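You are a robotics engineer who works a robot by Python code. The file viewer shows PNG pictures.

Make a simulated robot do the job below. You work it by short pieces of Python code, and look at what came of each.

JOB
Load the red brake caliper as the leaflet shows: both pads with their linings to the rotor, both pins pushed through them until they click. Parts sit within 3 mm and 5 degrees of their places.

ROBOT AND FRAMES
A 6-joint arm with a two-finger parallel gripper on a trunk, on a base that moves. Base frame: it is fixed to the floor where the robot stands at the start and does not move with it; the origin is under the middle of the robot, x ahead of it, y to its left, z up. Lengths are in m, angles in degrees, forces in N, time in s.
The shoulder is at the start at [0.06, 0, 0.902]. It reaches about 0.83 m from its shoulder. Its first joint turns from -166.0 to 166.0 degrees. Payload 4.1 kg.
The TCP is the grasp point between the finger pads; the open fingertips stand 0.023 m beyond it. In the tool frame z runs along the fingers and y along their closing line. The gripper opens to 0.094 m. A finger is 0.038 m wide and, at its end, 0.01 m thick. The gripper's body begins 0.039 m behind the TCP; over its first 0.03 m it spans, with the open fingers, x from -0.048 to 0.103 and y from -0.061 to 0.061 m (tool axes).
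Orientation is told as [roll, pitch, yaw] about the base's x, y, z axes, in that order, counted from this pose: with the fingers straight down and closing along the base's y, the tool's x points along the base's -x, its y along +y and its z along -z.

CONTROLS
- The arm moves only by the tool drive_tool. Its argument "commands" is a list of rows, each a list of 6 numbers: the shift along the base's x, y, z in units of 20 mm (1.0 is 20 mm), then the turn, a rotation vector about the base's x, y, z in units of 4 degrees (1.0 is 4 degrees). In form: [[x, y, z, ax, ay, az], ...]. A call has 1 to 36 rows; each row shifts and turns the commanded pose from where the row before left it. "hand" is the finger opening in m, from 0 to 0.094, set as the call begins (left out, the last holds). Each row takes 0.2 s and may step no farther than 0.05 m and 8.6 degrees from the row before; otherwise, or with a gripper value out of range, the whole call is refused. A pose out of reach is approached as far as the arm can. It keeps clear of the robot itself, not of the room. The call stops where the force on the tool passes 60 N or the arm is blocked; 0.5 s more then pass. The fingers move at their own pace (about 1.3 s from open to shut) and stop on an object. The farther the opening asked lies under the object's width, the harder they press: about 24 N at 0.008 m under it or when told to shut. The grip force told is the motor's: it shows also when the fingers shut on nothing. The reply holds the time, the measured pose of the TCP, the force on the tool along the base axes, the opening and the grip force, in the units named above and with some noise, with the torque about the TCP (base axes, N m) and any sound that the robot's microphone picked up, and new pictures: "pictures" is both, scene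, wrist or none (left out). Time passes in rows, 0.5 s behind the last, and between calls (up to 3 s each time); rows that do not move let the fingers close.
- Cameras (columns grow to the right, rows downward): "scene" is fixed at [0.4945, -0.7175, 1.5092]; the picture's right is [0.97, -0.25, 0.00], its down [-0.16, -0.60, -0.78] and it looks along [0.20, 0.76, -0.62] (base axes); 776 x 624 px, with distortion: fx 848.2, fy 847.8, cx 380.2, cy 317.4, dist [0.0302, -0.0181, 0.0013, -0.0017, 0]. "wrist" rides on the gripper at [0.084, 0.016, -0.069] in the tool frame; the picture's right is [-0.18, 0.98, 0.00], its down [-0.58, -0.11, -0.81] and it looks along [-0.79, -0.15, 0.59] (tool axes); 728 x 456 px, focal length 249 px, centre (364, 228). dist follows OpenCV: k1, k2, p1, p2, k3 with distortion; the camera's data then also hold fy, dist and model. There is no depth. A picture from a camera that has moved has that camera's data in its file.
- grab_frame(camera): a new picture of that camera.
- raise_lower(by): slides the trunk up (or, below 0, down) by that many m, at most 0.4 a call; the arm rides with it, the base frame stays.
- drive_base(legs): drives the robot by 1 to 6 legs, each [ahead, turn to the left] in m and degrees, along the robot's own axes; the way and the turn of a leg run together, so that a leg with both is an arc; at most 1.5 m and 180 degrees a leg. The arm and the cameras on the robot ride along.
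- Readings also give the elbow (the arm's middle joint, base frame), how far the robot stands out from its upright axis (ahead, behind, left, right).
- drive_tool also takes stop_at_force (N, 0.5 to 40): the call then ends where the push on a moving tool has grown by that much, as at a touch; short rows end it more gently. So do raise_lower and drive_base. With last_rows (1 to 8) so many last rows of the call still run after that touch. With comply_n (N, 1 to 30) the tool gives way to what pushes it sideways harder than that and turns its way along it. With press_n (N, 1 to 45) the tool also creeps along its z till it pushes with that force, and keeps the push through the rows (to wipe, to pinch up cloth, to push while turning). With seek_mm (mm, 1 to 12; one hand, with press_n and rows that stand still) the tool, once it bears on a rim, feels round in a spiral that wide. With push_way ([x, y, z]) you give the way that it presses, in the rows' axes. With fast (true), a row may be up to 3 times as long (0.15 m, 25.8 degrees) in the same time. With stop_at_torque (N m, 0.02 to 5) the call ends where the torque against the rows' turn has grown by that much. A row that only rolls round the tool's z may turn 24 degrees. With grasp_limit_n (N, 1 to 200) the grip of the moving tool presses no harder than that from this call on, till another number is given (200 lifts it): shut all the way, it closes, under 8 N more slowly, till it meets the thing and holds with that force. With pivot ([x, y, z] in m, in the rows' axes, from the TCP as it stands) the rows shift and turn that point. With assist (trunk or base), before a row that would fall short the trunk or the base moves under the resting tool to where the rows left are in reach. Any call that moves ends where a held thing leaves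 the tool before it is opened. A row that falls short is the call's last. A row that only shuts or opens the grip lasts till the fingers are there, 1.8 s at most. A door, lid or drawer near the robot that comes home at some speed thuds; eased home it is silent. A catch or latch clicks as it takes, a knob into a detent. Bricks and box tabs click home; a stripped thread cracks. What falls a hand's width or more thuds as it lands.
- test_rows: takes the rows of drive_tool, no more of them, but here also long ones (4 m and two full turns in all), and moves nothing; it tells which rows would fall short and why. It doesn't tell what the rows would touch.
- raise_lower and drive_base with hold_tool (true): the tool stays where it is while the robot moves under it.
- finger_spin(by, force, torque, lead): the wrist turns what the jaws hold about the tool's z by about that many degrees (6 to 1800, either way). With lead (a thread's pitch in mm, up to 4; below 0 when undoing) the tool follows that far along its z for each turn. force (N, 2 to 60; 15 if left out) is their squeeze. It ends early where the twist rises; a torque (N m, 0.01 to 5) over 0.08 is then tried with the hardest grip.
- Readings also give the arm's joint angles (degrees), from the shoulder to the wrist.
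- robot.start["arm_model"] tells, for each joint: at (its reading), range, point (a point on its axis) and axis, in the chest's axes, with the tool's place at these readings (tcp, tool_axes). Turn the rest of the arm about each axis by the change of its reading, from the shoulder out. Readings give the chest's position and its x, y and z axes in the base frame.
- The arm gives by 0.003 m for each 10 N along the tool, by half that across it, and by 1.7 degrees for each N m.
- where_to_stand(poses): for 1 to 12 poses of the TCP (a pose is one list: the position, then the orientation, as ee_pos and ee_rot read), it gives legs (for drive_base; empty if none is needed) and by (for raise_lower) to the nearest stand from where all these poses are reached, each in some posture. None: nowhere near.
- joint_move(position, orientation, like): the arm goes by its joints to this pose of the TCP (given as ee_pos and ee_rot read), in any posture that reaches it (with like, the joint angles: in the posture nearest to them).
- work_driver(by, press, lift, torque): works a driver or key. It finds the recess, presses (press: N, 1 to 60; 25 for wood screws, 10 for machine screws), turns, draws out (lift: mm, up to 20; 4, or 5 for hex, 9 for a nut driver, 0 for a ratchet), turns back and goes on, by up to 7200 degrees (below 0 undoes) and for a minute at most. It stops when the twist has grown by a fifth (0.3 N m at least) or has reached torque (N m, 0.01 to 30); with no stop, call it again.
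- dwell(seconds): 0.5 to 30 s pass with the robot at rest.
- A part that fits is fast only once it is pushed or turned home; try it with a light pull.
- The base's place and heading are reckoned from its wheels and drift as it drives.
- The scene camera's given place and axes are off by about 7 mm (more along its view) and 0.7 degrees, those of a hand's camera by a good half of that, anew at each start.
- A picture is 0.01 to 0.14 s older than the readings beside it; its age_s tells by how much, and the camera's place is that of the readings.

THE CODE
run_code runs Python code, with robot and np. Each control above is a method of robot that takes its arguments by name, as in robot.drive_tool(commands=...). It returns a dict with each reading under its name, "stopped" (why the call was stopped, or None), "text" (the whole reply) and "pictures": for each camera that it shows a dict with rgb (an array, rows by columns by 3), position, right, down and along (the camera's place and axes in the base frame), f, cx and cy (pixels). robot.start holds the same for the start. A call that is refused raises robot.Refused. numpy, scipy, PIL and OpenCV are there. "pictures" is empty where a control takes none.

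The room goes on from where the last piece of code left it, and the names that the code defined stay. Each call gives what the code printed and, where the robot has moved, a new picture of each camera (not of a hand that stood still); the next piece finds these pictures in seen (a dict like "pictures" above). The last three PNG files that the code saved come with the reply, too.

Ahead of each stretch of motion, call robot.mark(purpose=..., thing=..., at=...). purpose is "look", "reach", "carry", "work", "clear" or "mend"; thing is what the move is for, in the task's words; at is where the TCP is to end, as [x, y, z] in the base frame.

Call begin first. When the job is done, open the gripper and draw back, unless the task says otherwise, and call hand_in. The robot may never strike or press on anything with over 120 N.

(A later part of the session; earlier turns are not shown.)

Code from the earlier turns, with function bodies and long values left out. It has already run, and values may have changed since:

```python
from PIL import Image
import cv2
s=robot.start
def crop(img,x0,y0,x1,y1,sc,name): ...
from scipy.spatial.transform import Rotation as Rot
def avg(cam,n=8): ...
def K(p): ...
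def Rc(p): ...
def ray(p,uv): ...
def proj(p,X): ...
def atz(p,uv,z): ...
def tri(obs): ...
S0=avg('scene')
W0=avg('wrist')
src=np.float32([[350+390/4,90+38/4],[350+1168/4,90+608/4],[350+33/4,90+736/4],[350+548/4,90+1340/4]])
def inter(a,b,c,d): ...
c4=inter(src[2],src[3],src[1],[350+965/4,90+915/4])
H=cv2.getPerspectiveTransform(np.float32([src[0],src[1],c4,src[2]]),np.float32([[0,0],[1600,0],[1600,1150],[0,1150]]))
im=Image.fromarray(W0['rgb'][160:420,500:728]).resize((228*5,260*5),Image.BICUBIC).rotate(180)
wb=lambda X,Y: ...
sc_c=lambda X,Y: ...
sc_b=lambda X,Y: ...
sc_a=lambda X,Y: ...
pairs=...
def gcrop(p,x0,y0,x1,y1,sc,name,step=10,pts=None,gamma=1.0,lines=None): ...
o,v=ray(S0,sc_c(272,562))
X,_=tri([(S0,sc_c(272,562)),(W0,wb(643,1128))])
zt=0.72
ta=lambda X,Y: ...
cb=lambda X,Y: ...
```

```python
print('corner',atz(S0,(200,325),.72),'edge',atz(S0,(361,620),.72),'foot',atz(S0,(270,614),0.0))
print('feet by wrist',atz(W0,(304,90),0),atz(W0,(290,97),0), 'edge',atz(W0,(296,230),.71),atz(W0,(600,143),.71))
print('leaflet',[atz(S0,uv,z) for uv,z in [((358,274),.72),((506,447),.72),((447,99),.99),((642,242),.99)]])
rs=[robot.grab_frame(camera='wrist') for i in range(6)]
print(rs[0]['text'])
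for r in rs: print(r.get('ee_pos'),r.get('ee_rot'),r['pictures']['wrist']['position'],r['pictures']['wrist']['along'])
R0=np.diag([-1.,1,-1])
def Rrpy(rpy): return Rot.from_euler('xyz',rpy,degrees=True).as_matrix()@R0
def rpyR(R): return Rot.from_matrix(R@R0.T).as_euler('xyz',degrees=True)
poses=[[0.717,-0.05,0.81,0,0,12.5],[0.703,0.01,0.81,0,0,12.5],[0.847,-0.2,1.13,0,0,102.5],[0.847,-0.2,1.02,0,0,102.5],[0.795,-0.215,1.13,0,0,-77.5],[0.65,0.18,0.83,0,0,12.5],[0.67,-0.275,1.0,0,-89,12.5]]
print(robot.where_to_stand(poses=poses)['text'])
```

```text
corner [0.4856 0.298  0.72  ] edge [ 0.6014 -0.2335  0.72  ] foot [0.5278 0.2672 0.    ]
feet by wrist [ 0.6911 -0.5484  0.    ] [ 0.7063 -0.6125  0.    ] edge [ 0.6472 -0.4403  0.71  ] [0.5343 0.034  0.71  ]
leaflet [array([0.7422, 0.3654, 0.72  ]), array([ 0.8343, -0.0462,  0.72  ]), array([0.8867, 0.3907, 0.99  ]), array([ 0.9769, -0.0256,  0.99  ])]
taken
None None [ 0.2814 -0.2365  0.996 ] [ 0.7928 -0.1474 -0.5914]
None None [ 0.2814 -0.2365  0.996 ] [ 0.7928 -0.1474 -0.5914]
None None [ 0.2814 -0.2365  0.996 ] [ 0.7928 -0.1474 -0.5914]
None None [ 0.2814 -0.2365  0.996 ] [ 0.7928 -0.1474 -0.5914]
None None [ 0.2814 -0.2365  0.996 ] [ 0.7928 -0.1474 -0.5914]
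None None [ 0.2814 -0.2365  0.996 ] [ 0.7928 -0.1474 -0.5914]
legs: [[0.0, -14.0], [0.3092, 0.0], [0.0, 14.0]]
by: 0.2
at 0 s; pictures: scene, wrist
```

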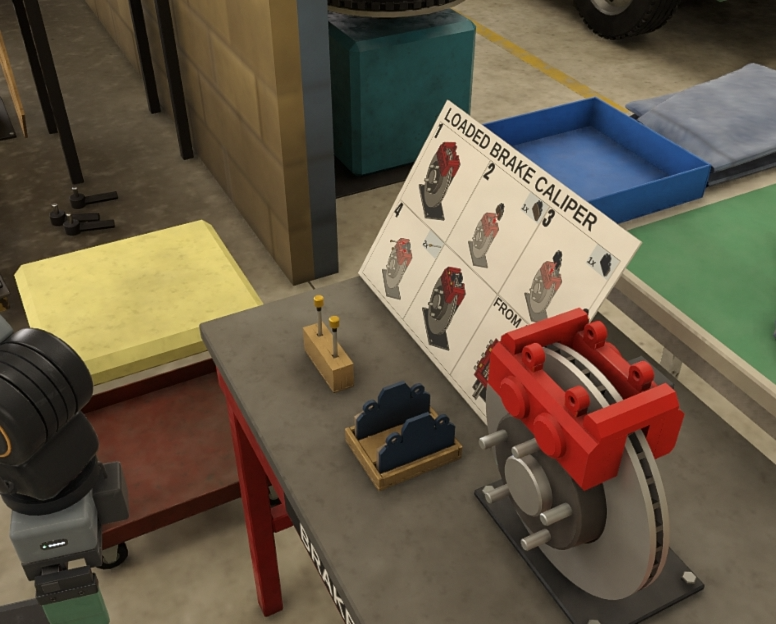

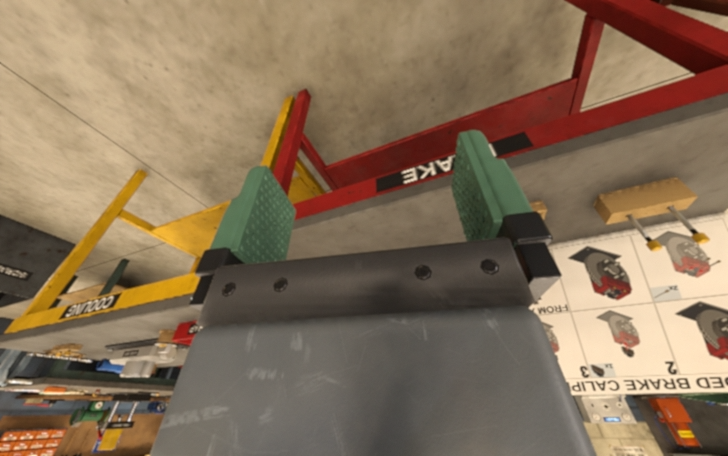

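```python
am=s['arm_model']; AT=np.array(am['at']); PT=np.array(am['point']); AX=np.array(am['axis']); RG=np.array(am['range'])
J=[0,1,3,4,5,6]
def fk(q,chest=(np.zeros(3),np.eye(3))):
    R=np.eye(3);t=np.zeros(3)
    for i in J:
        Ri=Rot.from_rotvec(AX[i]/np.linalg.norm(AX[i])*np.radians(q[i]-AT[i])).as_matrix()
        t=t+R@(PT[i]-Ri@PT[i]);R=R@Ri
    return chest[0]+chest[1]@(R@np.array(am['tcp'])+t), chest[1]@R@np.array(am['tool_axes']).T
def ik(p,R,q0,chest):
    q=np.array(q0,float)
    def e(q):
        a,b=fk(q,chest);return np.r_[p-a,0.2*Rot.from_matrix(R@b.T).as_rotvec()]
    for it in range(30):
        r=e(q)
        if np.linalg.norm(r)<1e-5:break
        Jm=np.array([(r-e(q+0.01*np.eye(7)[i]))/0.01 for i in J]).T
        d=np.linalg.solve(Jm.T@Jm+1e-9*np.eye(6),Jm.T@r); d*=min(1,15/np.abs(d).max()); q[J]+=d
    return q,np.linalg.norm(e(q))
def seg(p0,Ra,p1,Rb,n):
    rv=Rot.from_matrix(Rb@Ra.T).as_rotvec()
    return [(p0+(p1-p0)*k/n,Rot.from_rotvec(rv*k/n).as_matrix()@Ra) for k in range(1,n+1)]
def sim(q,chest,wps,n=12):
    p,R=fk(q,chest)
    for name,p1,R1 in wps:
        p1=np.array(p1,float);mx=0;mg=999;er=0
        for a,b in seg(p,R,p1,R1,n):
            q2,e=ik(a,b,q,chest);mx=max(mx,np.abs(q2-q).max());q=q2;er=max(er,e)
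            mg=min(mg,np.min(np.minimum(q-RG[:,0],RG[:,1]-q)[J]))
        print(name,np.round(q[J]),'step',round(mx),'margin',round(mg),'err',round(er,4)); p,R=p1,R1
    return q
def Rz(d): return Rot.from_euler('z',d,degrees=True).as_matrix()
def Rhor(yaw): return Rz(yaw)@np.array([[0,0,1],[0,-1,0],[1,0,0.]])
D=lambda y:Rrpy([0,0,y])
for X,Y,h,up in [(0.235,-0.06,12.5,0.2),(0.235,-0.06,12.5,0.12)]:
    ch=(np.array([X,Y,0.9017+up]),Rz(h));print(X,Y,h,up, fk(AT,ch)[0])
    sim(AT,ch,[('padA',[.717,-.05,.81],D(12.5)),('up',[.717,-.05,1.0],D(30)),('overfar',[.84,-.2,1.13],D(102.5)),('far',[.84,-.2,1.03],D(102.5)),('padB',[.703,.01,.81],D(12.5)),('overnear',[.795,-.215,1.13],D(-77.5)),('near',[.795,-.215,1.03],D(-77.5)),
      ('pin',[.65,.18,.83],D(-77.5)),('pinup',[.65,.18,.93],D(-77.5)),('pre',[.66,-.21,1.01],Rhor(12.5)),('in',[.755,-.19,1.01],Rhor(12.5)),('pin',[.66,.13,.83],D(-77.5)),('pinup',[.66,.13,.93],D(-77.5)),('pre',[.675,-.275,1.01],Rhor(12.5)),('in',[.77,-.255,1.01],Rhor(12.5))])
```

```text
0.235 -0.06 12.5 0.2 [ 0.6468 -0.2262  1.1271]
padA [ 13.  48. 108.   0.  23. -13.] step 5 margin 30 err 0.0
up [ 13.  22. 110.   0.  48. -30.] step 3 margin 35 err 0.0
overfar [  28.   40.   58.    0.   82. -118.] step 8 margin 33 err 0.0
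far [  28.   44.   69.    0.   68. -118.] step 1 margin 34 err 0.0
padB [  5.  47. 111.   0.  22.  -5.] step 10 margin 36 err 0.0
overnear [31. 31. 72.  0. 77. 59.] step 7 margin 36 err 0.0
near [31. 36. 81.  0. 62. 59.] step 1 margin 40 err 0.0
pin [-20.  45. 110.   0.  25. 110.] step 7 margin 33 err 0.0
pinup [-20.  30. 112.   0.  37. 110.] step 1 margin 35 err 0.0
pre [ 59.  34. 139. 121.  87.   6.] step 33 margin 1 err 0.0
in [ 45.  38. 127. 134.  80.  11.] step 1 margin 8 err 0.0
pin [-13.  44. 113.   0.  23. 103.] step 37 margin 14 err 0.0
pinup [-13.  28. 116.   0.  36. 103.] step 1 margin 31 err 0.0
pre [ 64.  38. 128. 115.  84.  13.] step 28 margin 7 err 0.0
in [ 52.  42. 117. 126.  77.  17.] step 1 margin 20 err 0.0
0.235 -0.06 12.5 0.12 [ 0.6468 -0.2262  1.0471]
padA [ 13.  36. 112.   0.  32. -13.] step 3 margin 31 err 0.0
up [ 13.  15. 105.   0.  60. -30.] step 2 margin 35 err 0.0
overfar [  28.   43.   40.    0.   98. -118.] step 11 margin 17 err 0.0
far [  28.   40.   61.    0.   79. -118.] step 3 margin 19 err 0.0
padB [  5.  35. 114.   0.  31.  -5.] step 10 margin 33 err 0.0
overnear [31. 31. 59.  0. 90. 59.] step 10 margin 25 err 0.0
near [31. 32. 75.  0. 74. 59.] step 2 margin 26 err 0.0
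pin [-20.  33. 112.   0.  35. 110.] step 8 margin 33 err 0.0
pinup [-20.  21. 110.   0.  49. 110.] step 1 margin 35 err 0.0
pre [ 59.  16. 142. 120.  79.  18.] step 22 margin 1 err 0.0
in [ 45.  23. 130. 132.  71.  20.] step 1 margin 6 err 0.0
pin [-13.  31. 116.   0.  33. 103.] step 24 margin 12 err 0.0
pinup [-13.  18. 114.   0.  48. 103.] step 1 margin 31 err 0.0
pre [ 64.  23. 130. 113.  79.  24.] step 18 margin 9 err 0.0
in [ 52.  29. 119. 124.  71.  26.] step 1 margin 17 err 0.0
at 0 s; pictures: none, as the robot has not moved
```

```python
LOG=[]
def show(r):
    global last
    last=r; LOG.append(r); print(r['text'])
robot.mark(purpose='reach',thing='first brake pad',at=[0.717,-0.05,0.81])
r=robot.raise_lower(by=0.18); print(r['stopped'])
show(robot.drive_base(legs=[[0.22,-10]]))
S1=avg('scene');W1=avg('wrist')
print({k:v for k,v in W1.items() if k!='rgb'})
gcrop(W1,0,0,728,456,2,'a.png',step=50)
```

```text
None
time: 4.6
ee_pos: [0.5396, -0.3289, 1.1072]
ee_rot: [-0.1, 0.1, -9.8]
force: [0.1, -0.6, -0.2]
ft_torque: [0.0, -0.03, 0.03]
width: 0.0939
gripper_force: 0.1
joint angles: [39.4, 6.8, 0.0, 107.0, 0.0, 66.2, -39.4]
elbow: [0.3293, -0.0851, 1.387]
trunk travel left (down, up): [-0.512, 0.078]
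robot x, y, heading: [0.2208, -0.0205, -9.9]
stands out: [0.419, 0.255, 0.273, 0.312]
chest position: [0.2222, -0.0183, 1.0819]
chest axes: [[0.9853, -0.1707, -0.0005], [0.1707, 0.9853, 0.0], [0.0005, -0.0001, 1.0]]
{'position': array([ 0.4594, -0.2996,  1.176 ]), 'right': array([0.348 , 0.9375, 0.0004]), 'down': array([ 0.5553, -0.2064,  0.8056]), 'along': array([ 0.7553, -0.2802, -0.5925]), 'f': 249.2, 'cx': 364.0, 'cy': 228.0, 'age_s': 0.05}
at 5 s; pictures: scene, wrist, a.png
```

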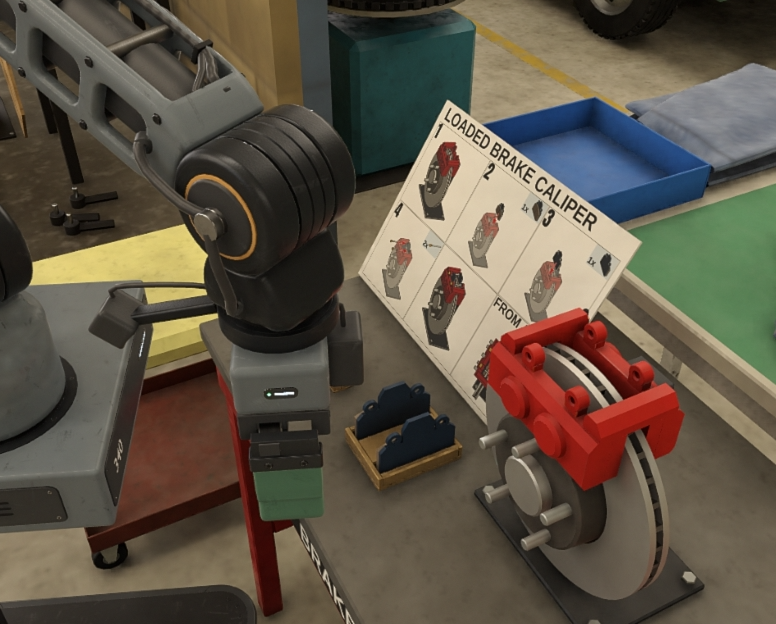

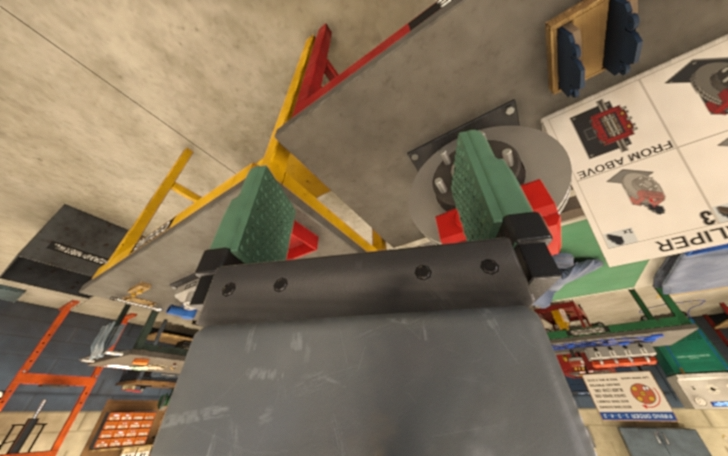

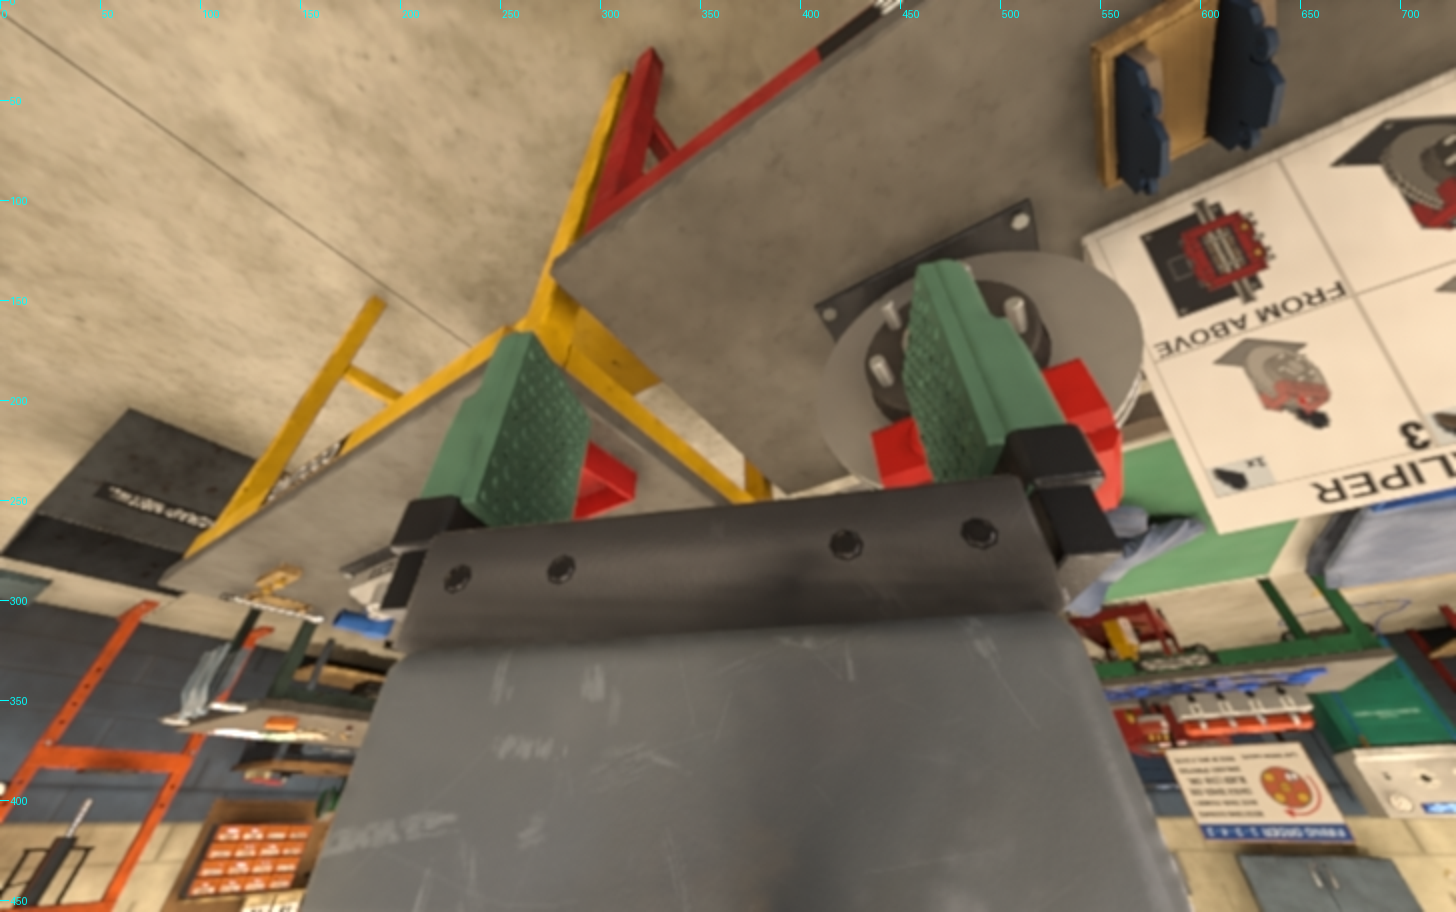

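```python
RCT=Rc(W0)@Rot.from_euler('x',-0.058,degrees=True).as_matrix()@R0   # rows: camera axes in tool frame
print(RCT)
# nominal: camera looks at the tool axis
az=np.arctan2(-RCT[0,0],RCT[0,1]); el=np.arcsin(RCT[2,2]); print(np.degrees(az),np.degrees(el))
PCT=np.array([0.0840,0.0156,-0.069])
def toolpose(p):
    R=Rc(p).T@RCT; return np.array(p['position'])-R@PCT,R
for W in (W0,W1):
    p,R=toolpose(W);print(p,rpyR(R))
p,R=toolpose(W1)
fp=np.array([[x,y,0.023] for x in(-.019,.019) for y in (-.057,-.047,.047,.057)])
gcrop(S1,225,400,345,540,9,'a.png',pts=proj(S1,p+fp@R.T),gamma=0.8)
gcrop(W1,220,110,520,270,5,'b.png',pts=proj(W1,p+fp@R.T),step=20)
gcrop(W1,490,0,728,200,6,'c.png',step=20,gamma=.7)
```

```text
[[-0.1821  0.9833 -0.    ]
 [-0.5816 -0.1077 -0.8063]
 [-0.7928 -0.1468  0.5915]]
10.491584226612249 36.265149022000166
[ 0.3654 -0.2522  0.927 ] [-0.058  0.     0.   ]
[ 0.5394 -0.3293  1.1069] [ 0.0314  0.0619 -9.874 ]
at 5 s; pictures: a.png, b.png, c.png
```

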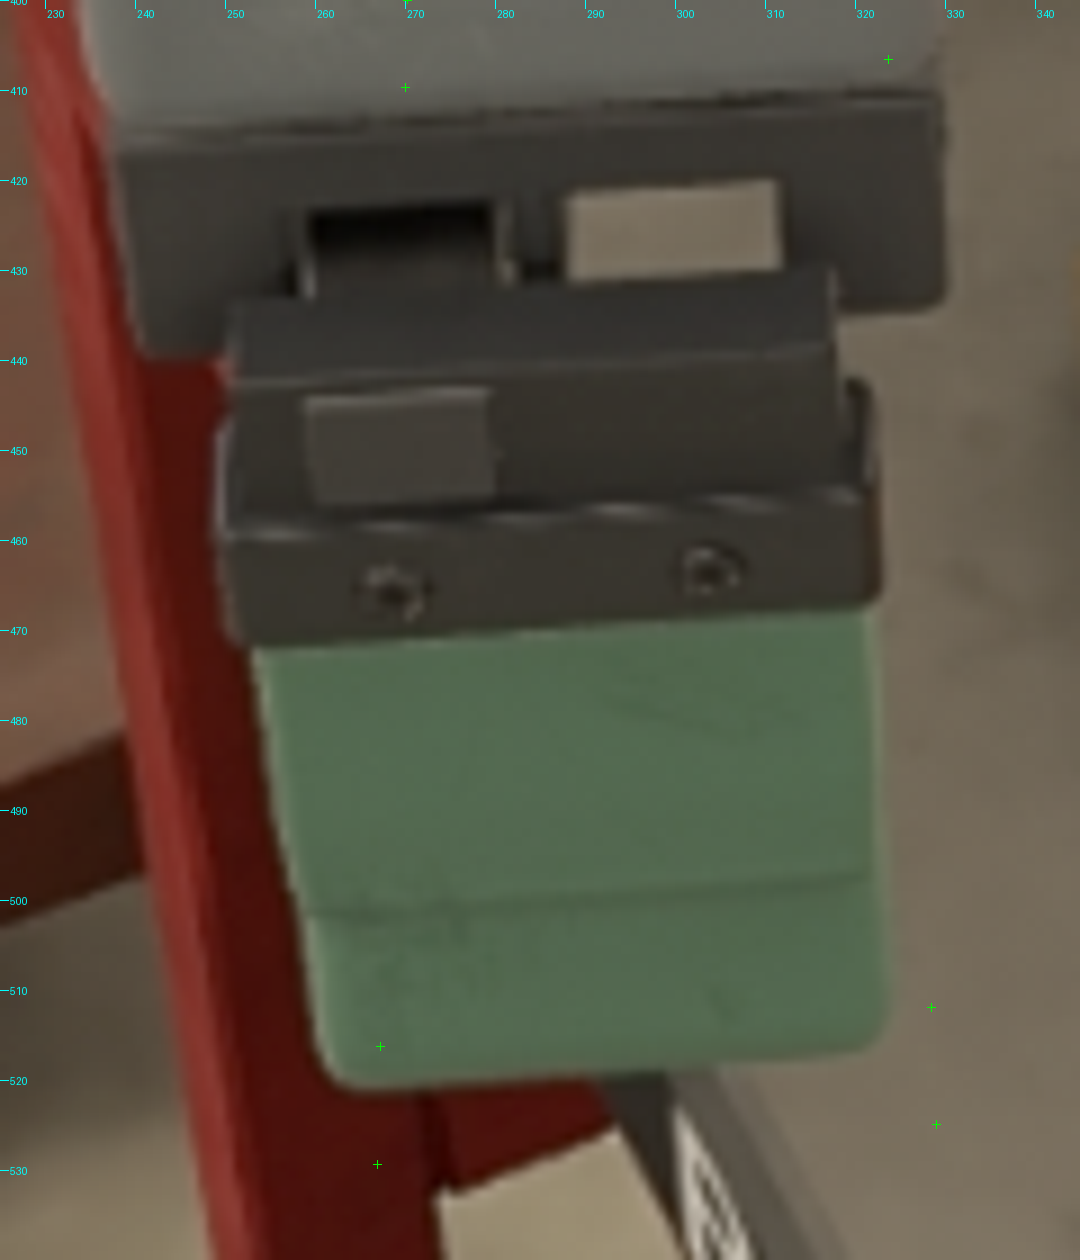

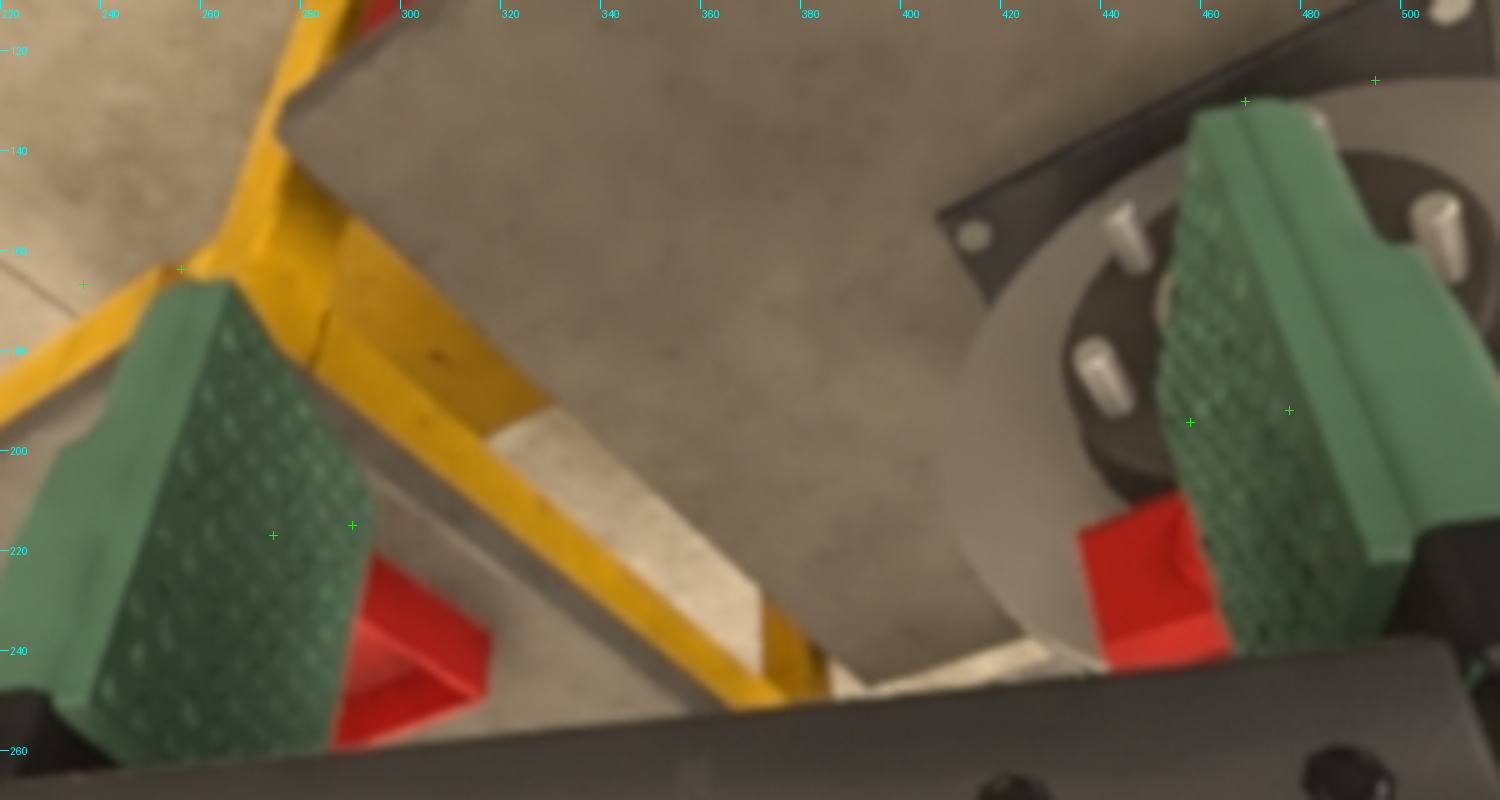

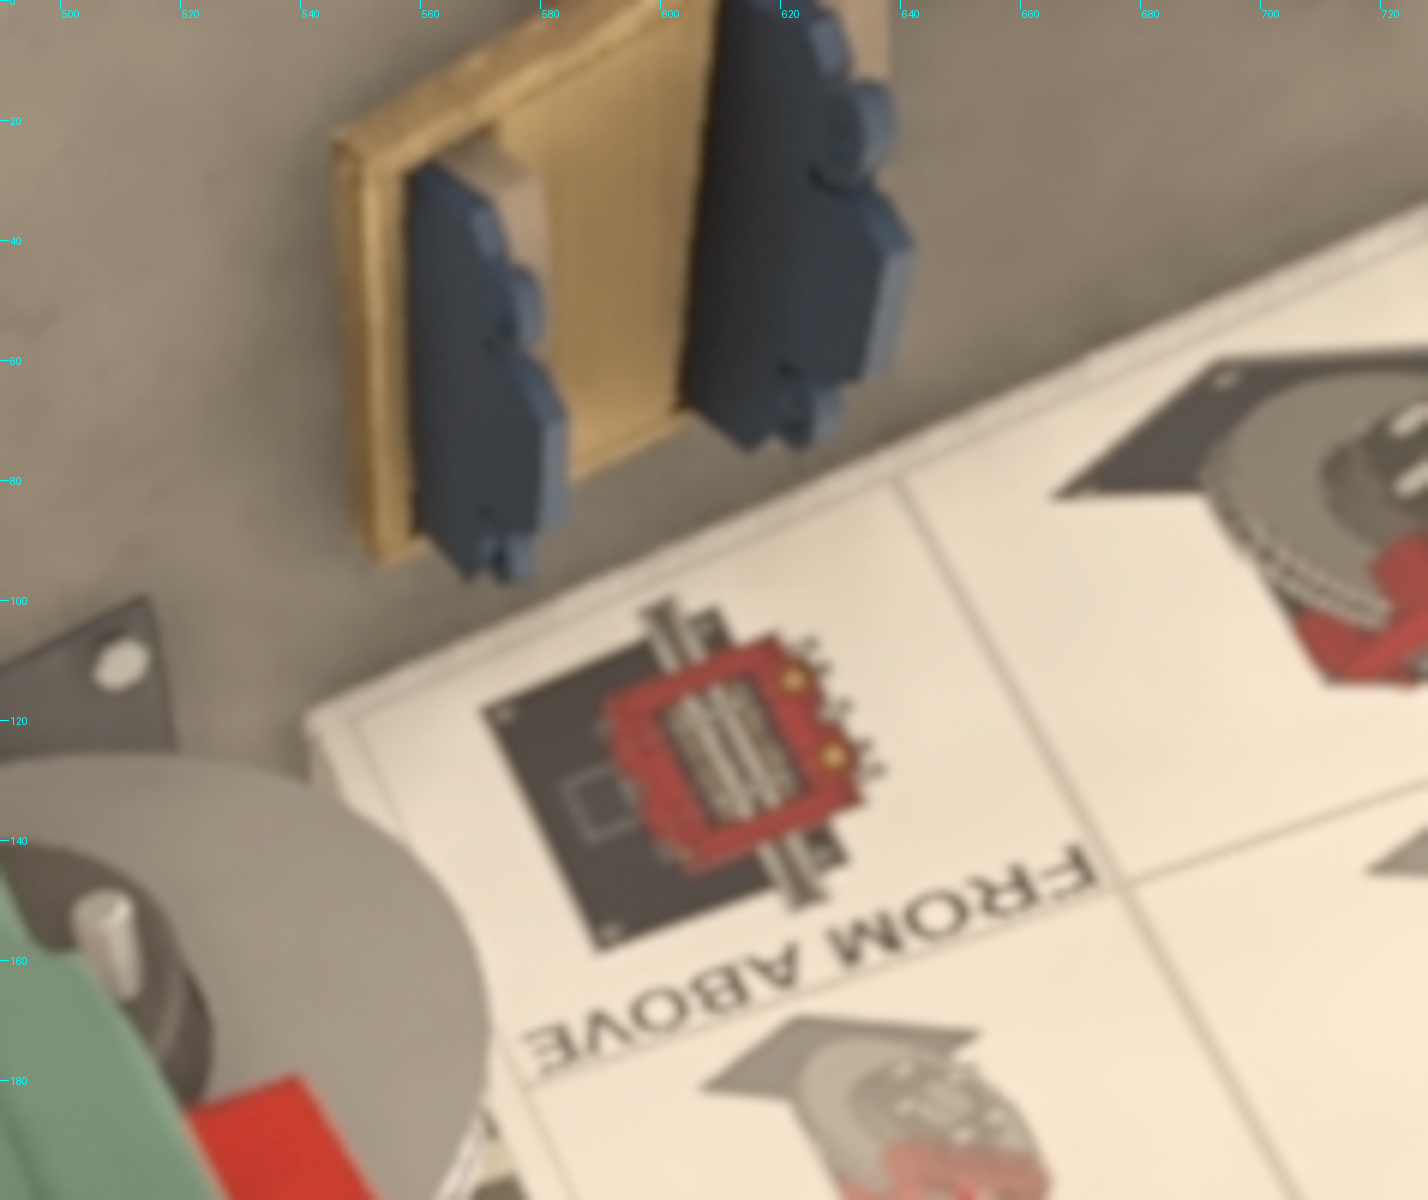

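```python
from scipy.optimize import least_squares
V={'S0':S0,'S1':S1,'W0':W0,'W1':W1}
def camfix(name,c):
    p=dict(V[name]) if isinstance(name,str) else dict(name)
    if 'dist' in p:
        M=Rot.from_rotvec(c[3:6]).as_matrix()@Rc(p); pos=p['position']+c[0:3]
    else:
        t,R=toolpose(p)
        if isinstance(name,str) and name=='W0':
            Q=Rz(np.degrees(c[14])); t=Q@t+np.array([c[12],c[13],0]); R=Q@R
        M=Rot.from_rotvec(c[9:12]).as_matrix()@RCT@R.T; pos=t+R@(PCT+c[6:9])
    p['position']=pos;p['right'],p['down'],p['along']=M; return p
OBS=[]
def add(view,f,**k):
    for n,uv in k.items(): OBS.append((view,n,np.array(f(*uv))))
for k,(a,b) in pairs.items():
    k=k.replace(' ','_').replace('-','_'); OBS.append(('S0',k,np.array(sc_c(*a)))); OBS.append(('W0',k,np.array(wb(*b))))
w1c=lambda X,Y:(490+X/6,Y/6); w1b=lambda X,Y:(220+X/5,110+Y/5)
add('W1',w1c,A0=(541,428),A1=(533,531),B0=(882,260),B1=(862,378),tr0=(352,158),tr1=(376,568),plate0=(148,594),bolt0=(121,666),leaf_grid2=(1127,888),leaf3=(898,478),calBL=(298,1075))
add('S0',ta,A0=(668,472),A1=(850,402),B0=(445,185),B1=(635,117),tr0=(400,985),tr1=(1148,690))
add('S0',sc_b,plate0=(58,803),bolt0=(113,797)); add('S0',sc_a,leaf3=(401,1137)); add('S0',cb,calBL=(57,583),calBR=(728,1336))
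add('W1',w1b,calBR=(1077,533))
# points on the tool seen by the scene camera: (scene view, wrist view, tool point, pixel)
TOBS=[('S1','W1',np.array([0,-0.057,0.023]),np.array([225+607/9,400+1073/9]))]
SIG=np.r_[[.005]*3,[np.radians(.5)]*3,[.003]*3,[np.radians(.3)]*3,.004,.004,np.radians(.4)]
def BA(c0=None,verbose=True):
    names=sorted({n for v,n,uv in OBS if sum(1 for o in OBS if o[1]==n)>1})
    X0=np.array([tri([(V[v],uv) for v,m,uv in OBS if m==n])[0] for n in names])
    ob=[o for o in OBS if o[1] in names]; vs=sorted({o[0] for o in ob})
    def res(x):
        c=x[:15];X=x[15:].reshape(-1,3);r=[c/SIG]
        for v in vs:
            oo=[o for o in ob if o[0]==v]
            r.append(((proj(camfix(v,c),X[[names.index(o[1]) for o in oo]])-np.array([o[2] for o in oo]))/0.5).ravel())
        for sv,wv,tp,uv in TOBS:
            t,R=toolpose(V[wv]); r.append((proj(camfix(sv,c),t+R@tp)[0]-uv)/1.5)
        return np.concatenate(r)
    o=least_squares(res,np.r_[np.zeros(15),X0.ravel()],x_scale=0.01,loss='soft_l1',f_scale=2)
    c=o.x[:15];P=dict(zip(names,o.x[15:].reshape(-1,3)))
    if verbose:
        print('c/sig',c/SIG)
        for n in names: print(n,P[n],[(v,np.round(proj(camfix(v,c),P[n])[0]-uv,1).tolist()) for v,m,uv in ob if m==n])
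    return c,P
C,P=BA()
```

```text
c/sig [ 0.5106 -0.0356  0.1725  1.2627 -0.1659  0.2959  0.2038  1.4853 -0.9024
  0.6497 -0.2305 -0.6205 -0.2361 -0.3988  0.3973]
A0 [ 0.7041 -0.0674  0.8037] [('W1', [0.0, 0.0]), ('S0', [-0.0, 0.0])]
A1 [ 0.7298 -0.0626  0.8048] [('W1', [0.2, 0.2]), ('S0', [-0.1, 0.2])]
B0 [ 0.6897 -0.0113  0.8058] [('W1', [-0.1, -0.1]), ('S0', [0.0, -0.1])]
B1 [ 0.7187 -0.0015  0.8019] [('W1', [0.1, 0.1]), ('S0', [-0.0, 0.1])]
blk_bot_far_right [0.6783 0.1046 0.7095] [('S0', [0.1, 0.3]), ('W0', [0.3, 0.2])]
blk_bot_near_right [0.6496 0.0994 0.7092] [('S0', [-0.1, -0.2]), ('W0', [-0.2, -0.1])]
blk_top_far_right [0.6775 0.102  0.7528] [('S0', [0.0, 0.1]), ('W0', [0.1, 0.0])]
blk_top_near_left [0.6261 0.1906 0.7538] [('S0', [-0.0, -0.1]), ('W0', [-0.1, -0.0])]
blk_top_near_right [0.6488 0.0972 0.7501] [('S0', [0.2, 0.6]), ('W0', [0.5, 0.3])]
bolt0 [ 0.7859 -0.1246  0.7288] [('W1', [-0.3, -0.3]), ('S0', [0.1, -0.3])]
calBL [ 0.7564 -0.1551  0.9326] [('W1', [0.5, 0.5]), ('S0', [-0.1, 0.6])]
calBR [ 0.7935 -0.2966  0.926 ] [('S0', [0.2, -0.5]), ('W1', [-0.7, -0.7])]
head1 [0.6481 0.1745 0.8089] [('S0', [0.1, 0.1]), ('W0', [0.1, 0.1])]
head2 [0.6585 0.126  0.8085] [('S0', [0.1, 0.3]), ('W0', [0.2, 0.1])]
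hole1 [0.6462 0.1715 0.7532] [('S0', [-0.2, -0.4]), ('W0', [-0.3, -0.2])]
hole2 [0.6574 0.1235 0.753 ] [('S0', [-0.2, -0.5]), ('W0', [-0.4, -0.2])]
leaf3 [0.8079 0.0815 0.7221] [('W1', [-0.3, -0.3]), ('S0', [0.1, -0.4])]
leaf_grid [0.843  0.2281 0.8353] [('S0', [0.0, 0.0]), ('W0', [0.0, 0.0])]
leaf_grid2 [0.8725 0.097  0.8359] [('S0', [0.2, 0.0]), ('W0', [0.2, 0.4]), ('W1', [-0.1, -0.4])]
plate0 [ 0.7736 -0.1136  0.7164] [('W1', [0.0, 0.0]), ('S0', [-0.0, 0.0])]
tr0 [ 0.6636 -0.0863  0.7371] [('W1', [0.7, 0.7]), ('S0', [-0.4, 0.6])]
tr1 [ 0.7762 -0.0592  0.7346] [('W1', [-0.0, -0.0]), ('S0', [0.0, -0.0])]
tray_top_corner [0.6438 0.0066 0.7343] [('S0', [-0.1, -0.4]), ('W0', [-0.4, -0.3])]
at 5 s; pictures: none, as the robot has not moved
```

```python
def now():
    return toolpose(robot.grab_frame(camera='wrist')['pictures']['wrist'])
def path(wps,start=None,vmax=0.04,wmax=7.5,blend=0.04,nmin=2):
    p,R=start if start is not None else now()
    Ps=[p];Rs=[R]
    for p1,R1 in wps:
        p1=np.array(p1,float); R1=Rs[-1] if R1 is None else R1
        L=max(np.linalg.norm(p1-Ps[-1])/vmax,np.degrees(Rot.from_matrix(R1@Rs[-1].T).magnitude())/wmax)
        for a,b in seg(Ps[-1],Rs[-1],p1,R1,max(2,int(np.ceil(L*20)))): Ps.append(a);Rs.append(b)
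    Ps=np.array(Ps);Q=Rot.from_matrix(np.array(Rs)).as_quat()
    for i in range(1,len(Q)):
        if Q[i]@Q[i-1]<0:Q[i]*=-1
    N=len(Ps);w=int(blend/vmax*20);Z=np.c_[Ps,Q];Zs=Z.copy()
    if len(wps)>1:
        for i in range(N):
            k=min(w,i,N-1-i);Zs[i]=Z[i-k:i+k+1].mean(0)
    n=max(nmin,int(np.ceil((N-1)/20+1.8)))
    v=np.array([min(1,0.35+0.4*i,0.35+0.4*(n-1-i)) for i in range(n)]);sx=np.r_[0,np.cumsum(v)]/v.sum()*(N-1)
    Zi=np.array([np.interp(sx,np.arange(N),Zs[:,j]) for j in range(7)]).T
    RR=Rot.from_quat(Zi[:,3:])
    return [np.r_[(Zi[i+1,:3]-Zi[i,:3])/0.02,np.degrees((RR[i+1]*RR[i].inv()).as_rotvec())/4].round(4).tolist() for i in range(n)]
def brief(r):
    global last
    last=r;LOG.append(r);p,R=now()
    skip=('elbow','trunk','robot x','stands','chest axes')
    print('; '.join(l for l in r['text'].split('\n') if not l.startswith(skip)));print('stopped',r['stopped'],'pose',p,rpyR(R))
def go(wps,vmax=0.04,wmax=7.5,blend=0.04,hold=0,**k):
    r=robot.drive_tool(commands=path(wps,vmax=vmax,wmax=wmax,blend=blend)+[[0]*6]*hold,**k);brief(r);return r
def snap(i,n=6):
    V[f'S{i}']=avg('scene',n);V[f'W{i}']=avg('wrist',n);return V[f'S{i}'],V[f'W{i}']
robot.mark(purpose='reach',thing='first brake pad',at=[0.717,-0.06,0.81])
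go([([0.68,-0.10,0.98],D(10)),([0.715,-0.06,0.89],D(12.5))],hand=0.04,blend=0.08)
S2,W2=snap(2)
gcrop(W2,180,0,620,260,3.4,'a.png',step=20,gamma=.7)
```

```text
time: 7.4; ee_pos: [0.7132, -0.0611, 0.8894]; ee_rot: [-0.2, 0.1, 12.5]; force: [0.5, 0.1, 0.2]; ft_torque: [0.01, -0.01, 0.0]; width: 0.0397; gripper_force: 0.1; joint angles: [-5.7, 34.7, 0.0, 109.4, -0.1, 35.9, -16.4]; joints allow a turn about the tool's z of: [190.0, -150.0]; chest position: [0.2204, -0.0199, 1.082]
stopped None pose [ 0.7136 -0.0616  0.8883] [-0.0664  0.0619 12.2511]
at 7 s; pictures: scene, wrist, a.png
```

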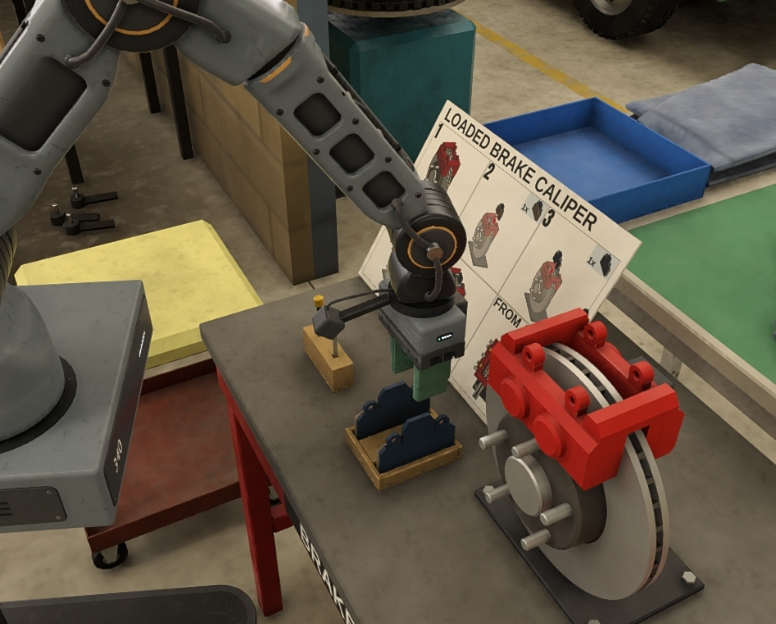

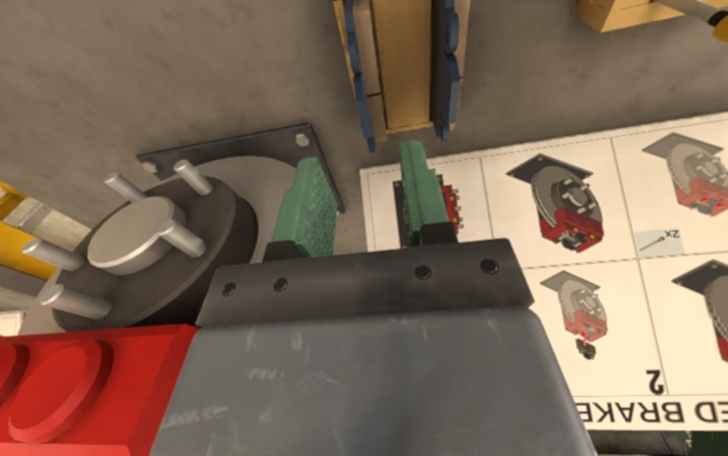

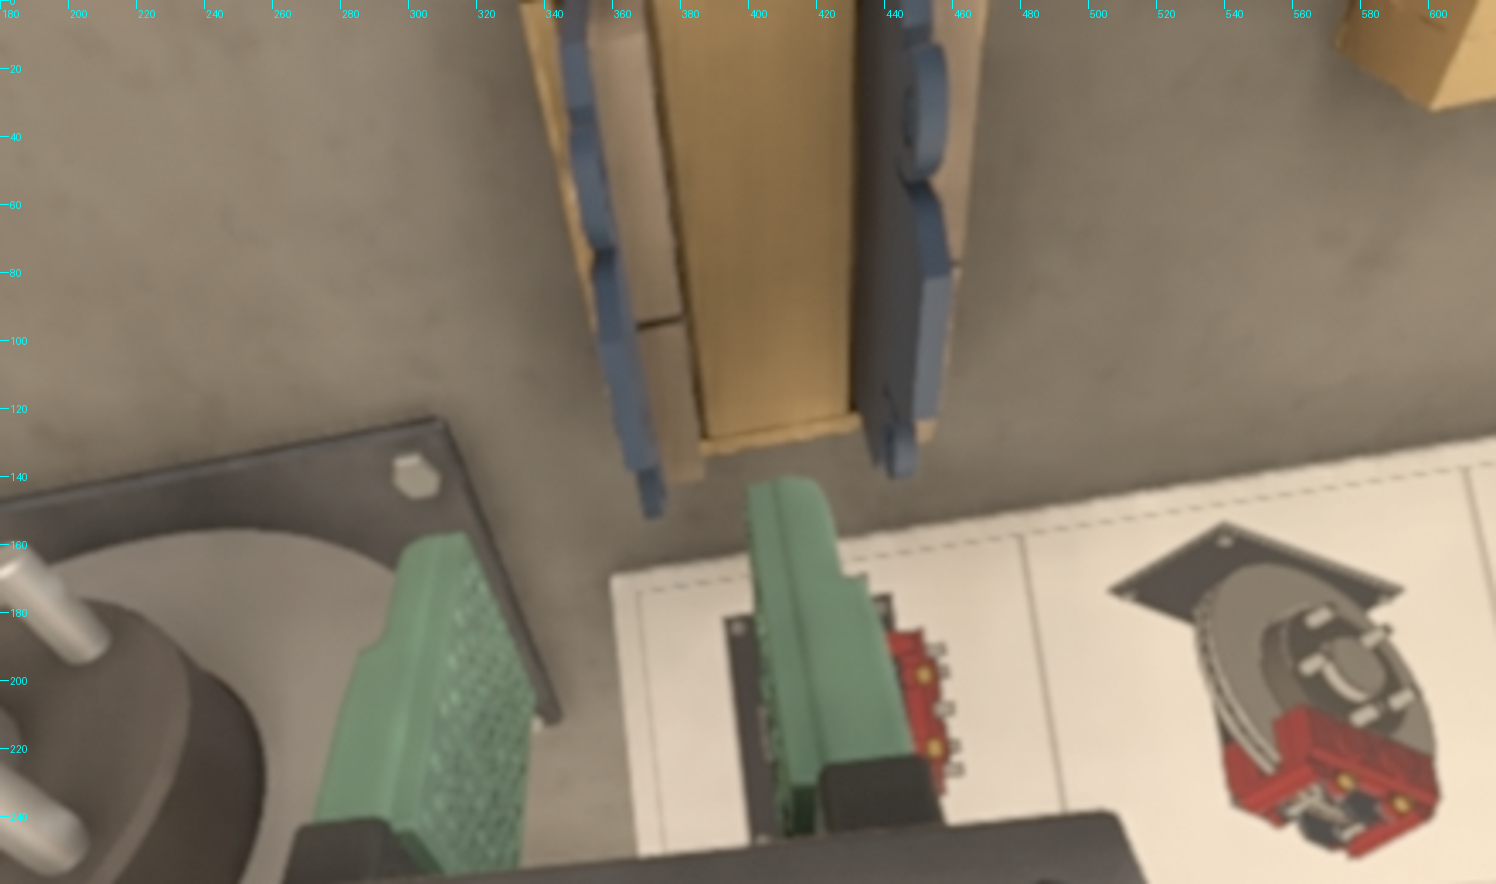

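```python
print(last['text'])
print({k:v for k,v in seen['wrist'].items() if k!='rgb'}); print(W2['position'])
gcrop(W2,325,0,485,165,8,'a.png',gamma=.6)
gcrop(S2,370,320,480,430,11,'b.png',gamma=.7)
gcrop(W2,0,0,728,456,2.2,'c.png',step=50,gamma=.8,pts=proj(camfix('W2',C),np.array(list(P.values()))))
```

```text
time: 7.4
ee_pos: [0.7132, -0.0611, 0.8894]
ee_rot: [-0.2, 0.1, 12.5]
force: [0.5, 0.1, 0.2]
ft_torque: [0.01, -0.01, 0.0]
width: 0.0397
gripper_force: 0.1
joint angles: [-5.7, 34.7, 0.0, 109.4, -0.1, 35.9, -16.4]
elbow: [0.4881, -0.0483, 1.3173]
joints allow a turn about the tool's z of: [190.0, -150.0]
trunk travel left (down, up): [-0.512, 0.078]
robot x, y, heading: [0.2205, -0.0205, -10.0]
stands out: [0.543, 0.255, 0.273, 0.268]
chest position: [0.2204, -0.0199, 1.082]
chest axes: [[0.9852, -0.1714, -0.0001], [0.1714, 0.9852, -0.0001], [0.0001, 0.0001, 1.0]]
{'position': array([ 0.6283, -0.0641,  0.9574]), 'right': array([-0.0307,  0.9995, -0.0014]), 'down': array([0.5919, 0.0192, 0.8058]), 'along': array([ 0.8054,  0.024 , -0.5922]), 'f': 249.2, 'cx': 364.0, 'cy': 228.0, 'age_s': 0.033}
[ 0.6283 -0.0641  0.9574]
at 7 s; pictures: a.png, b.png, c.png
```

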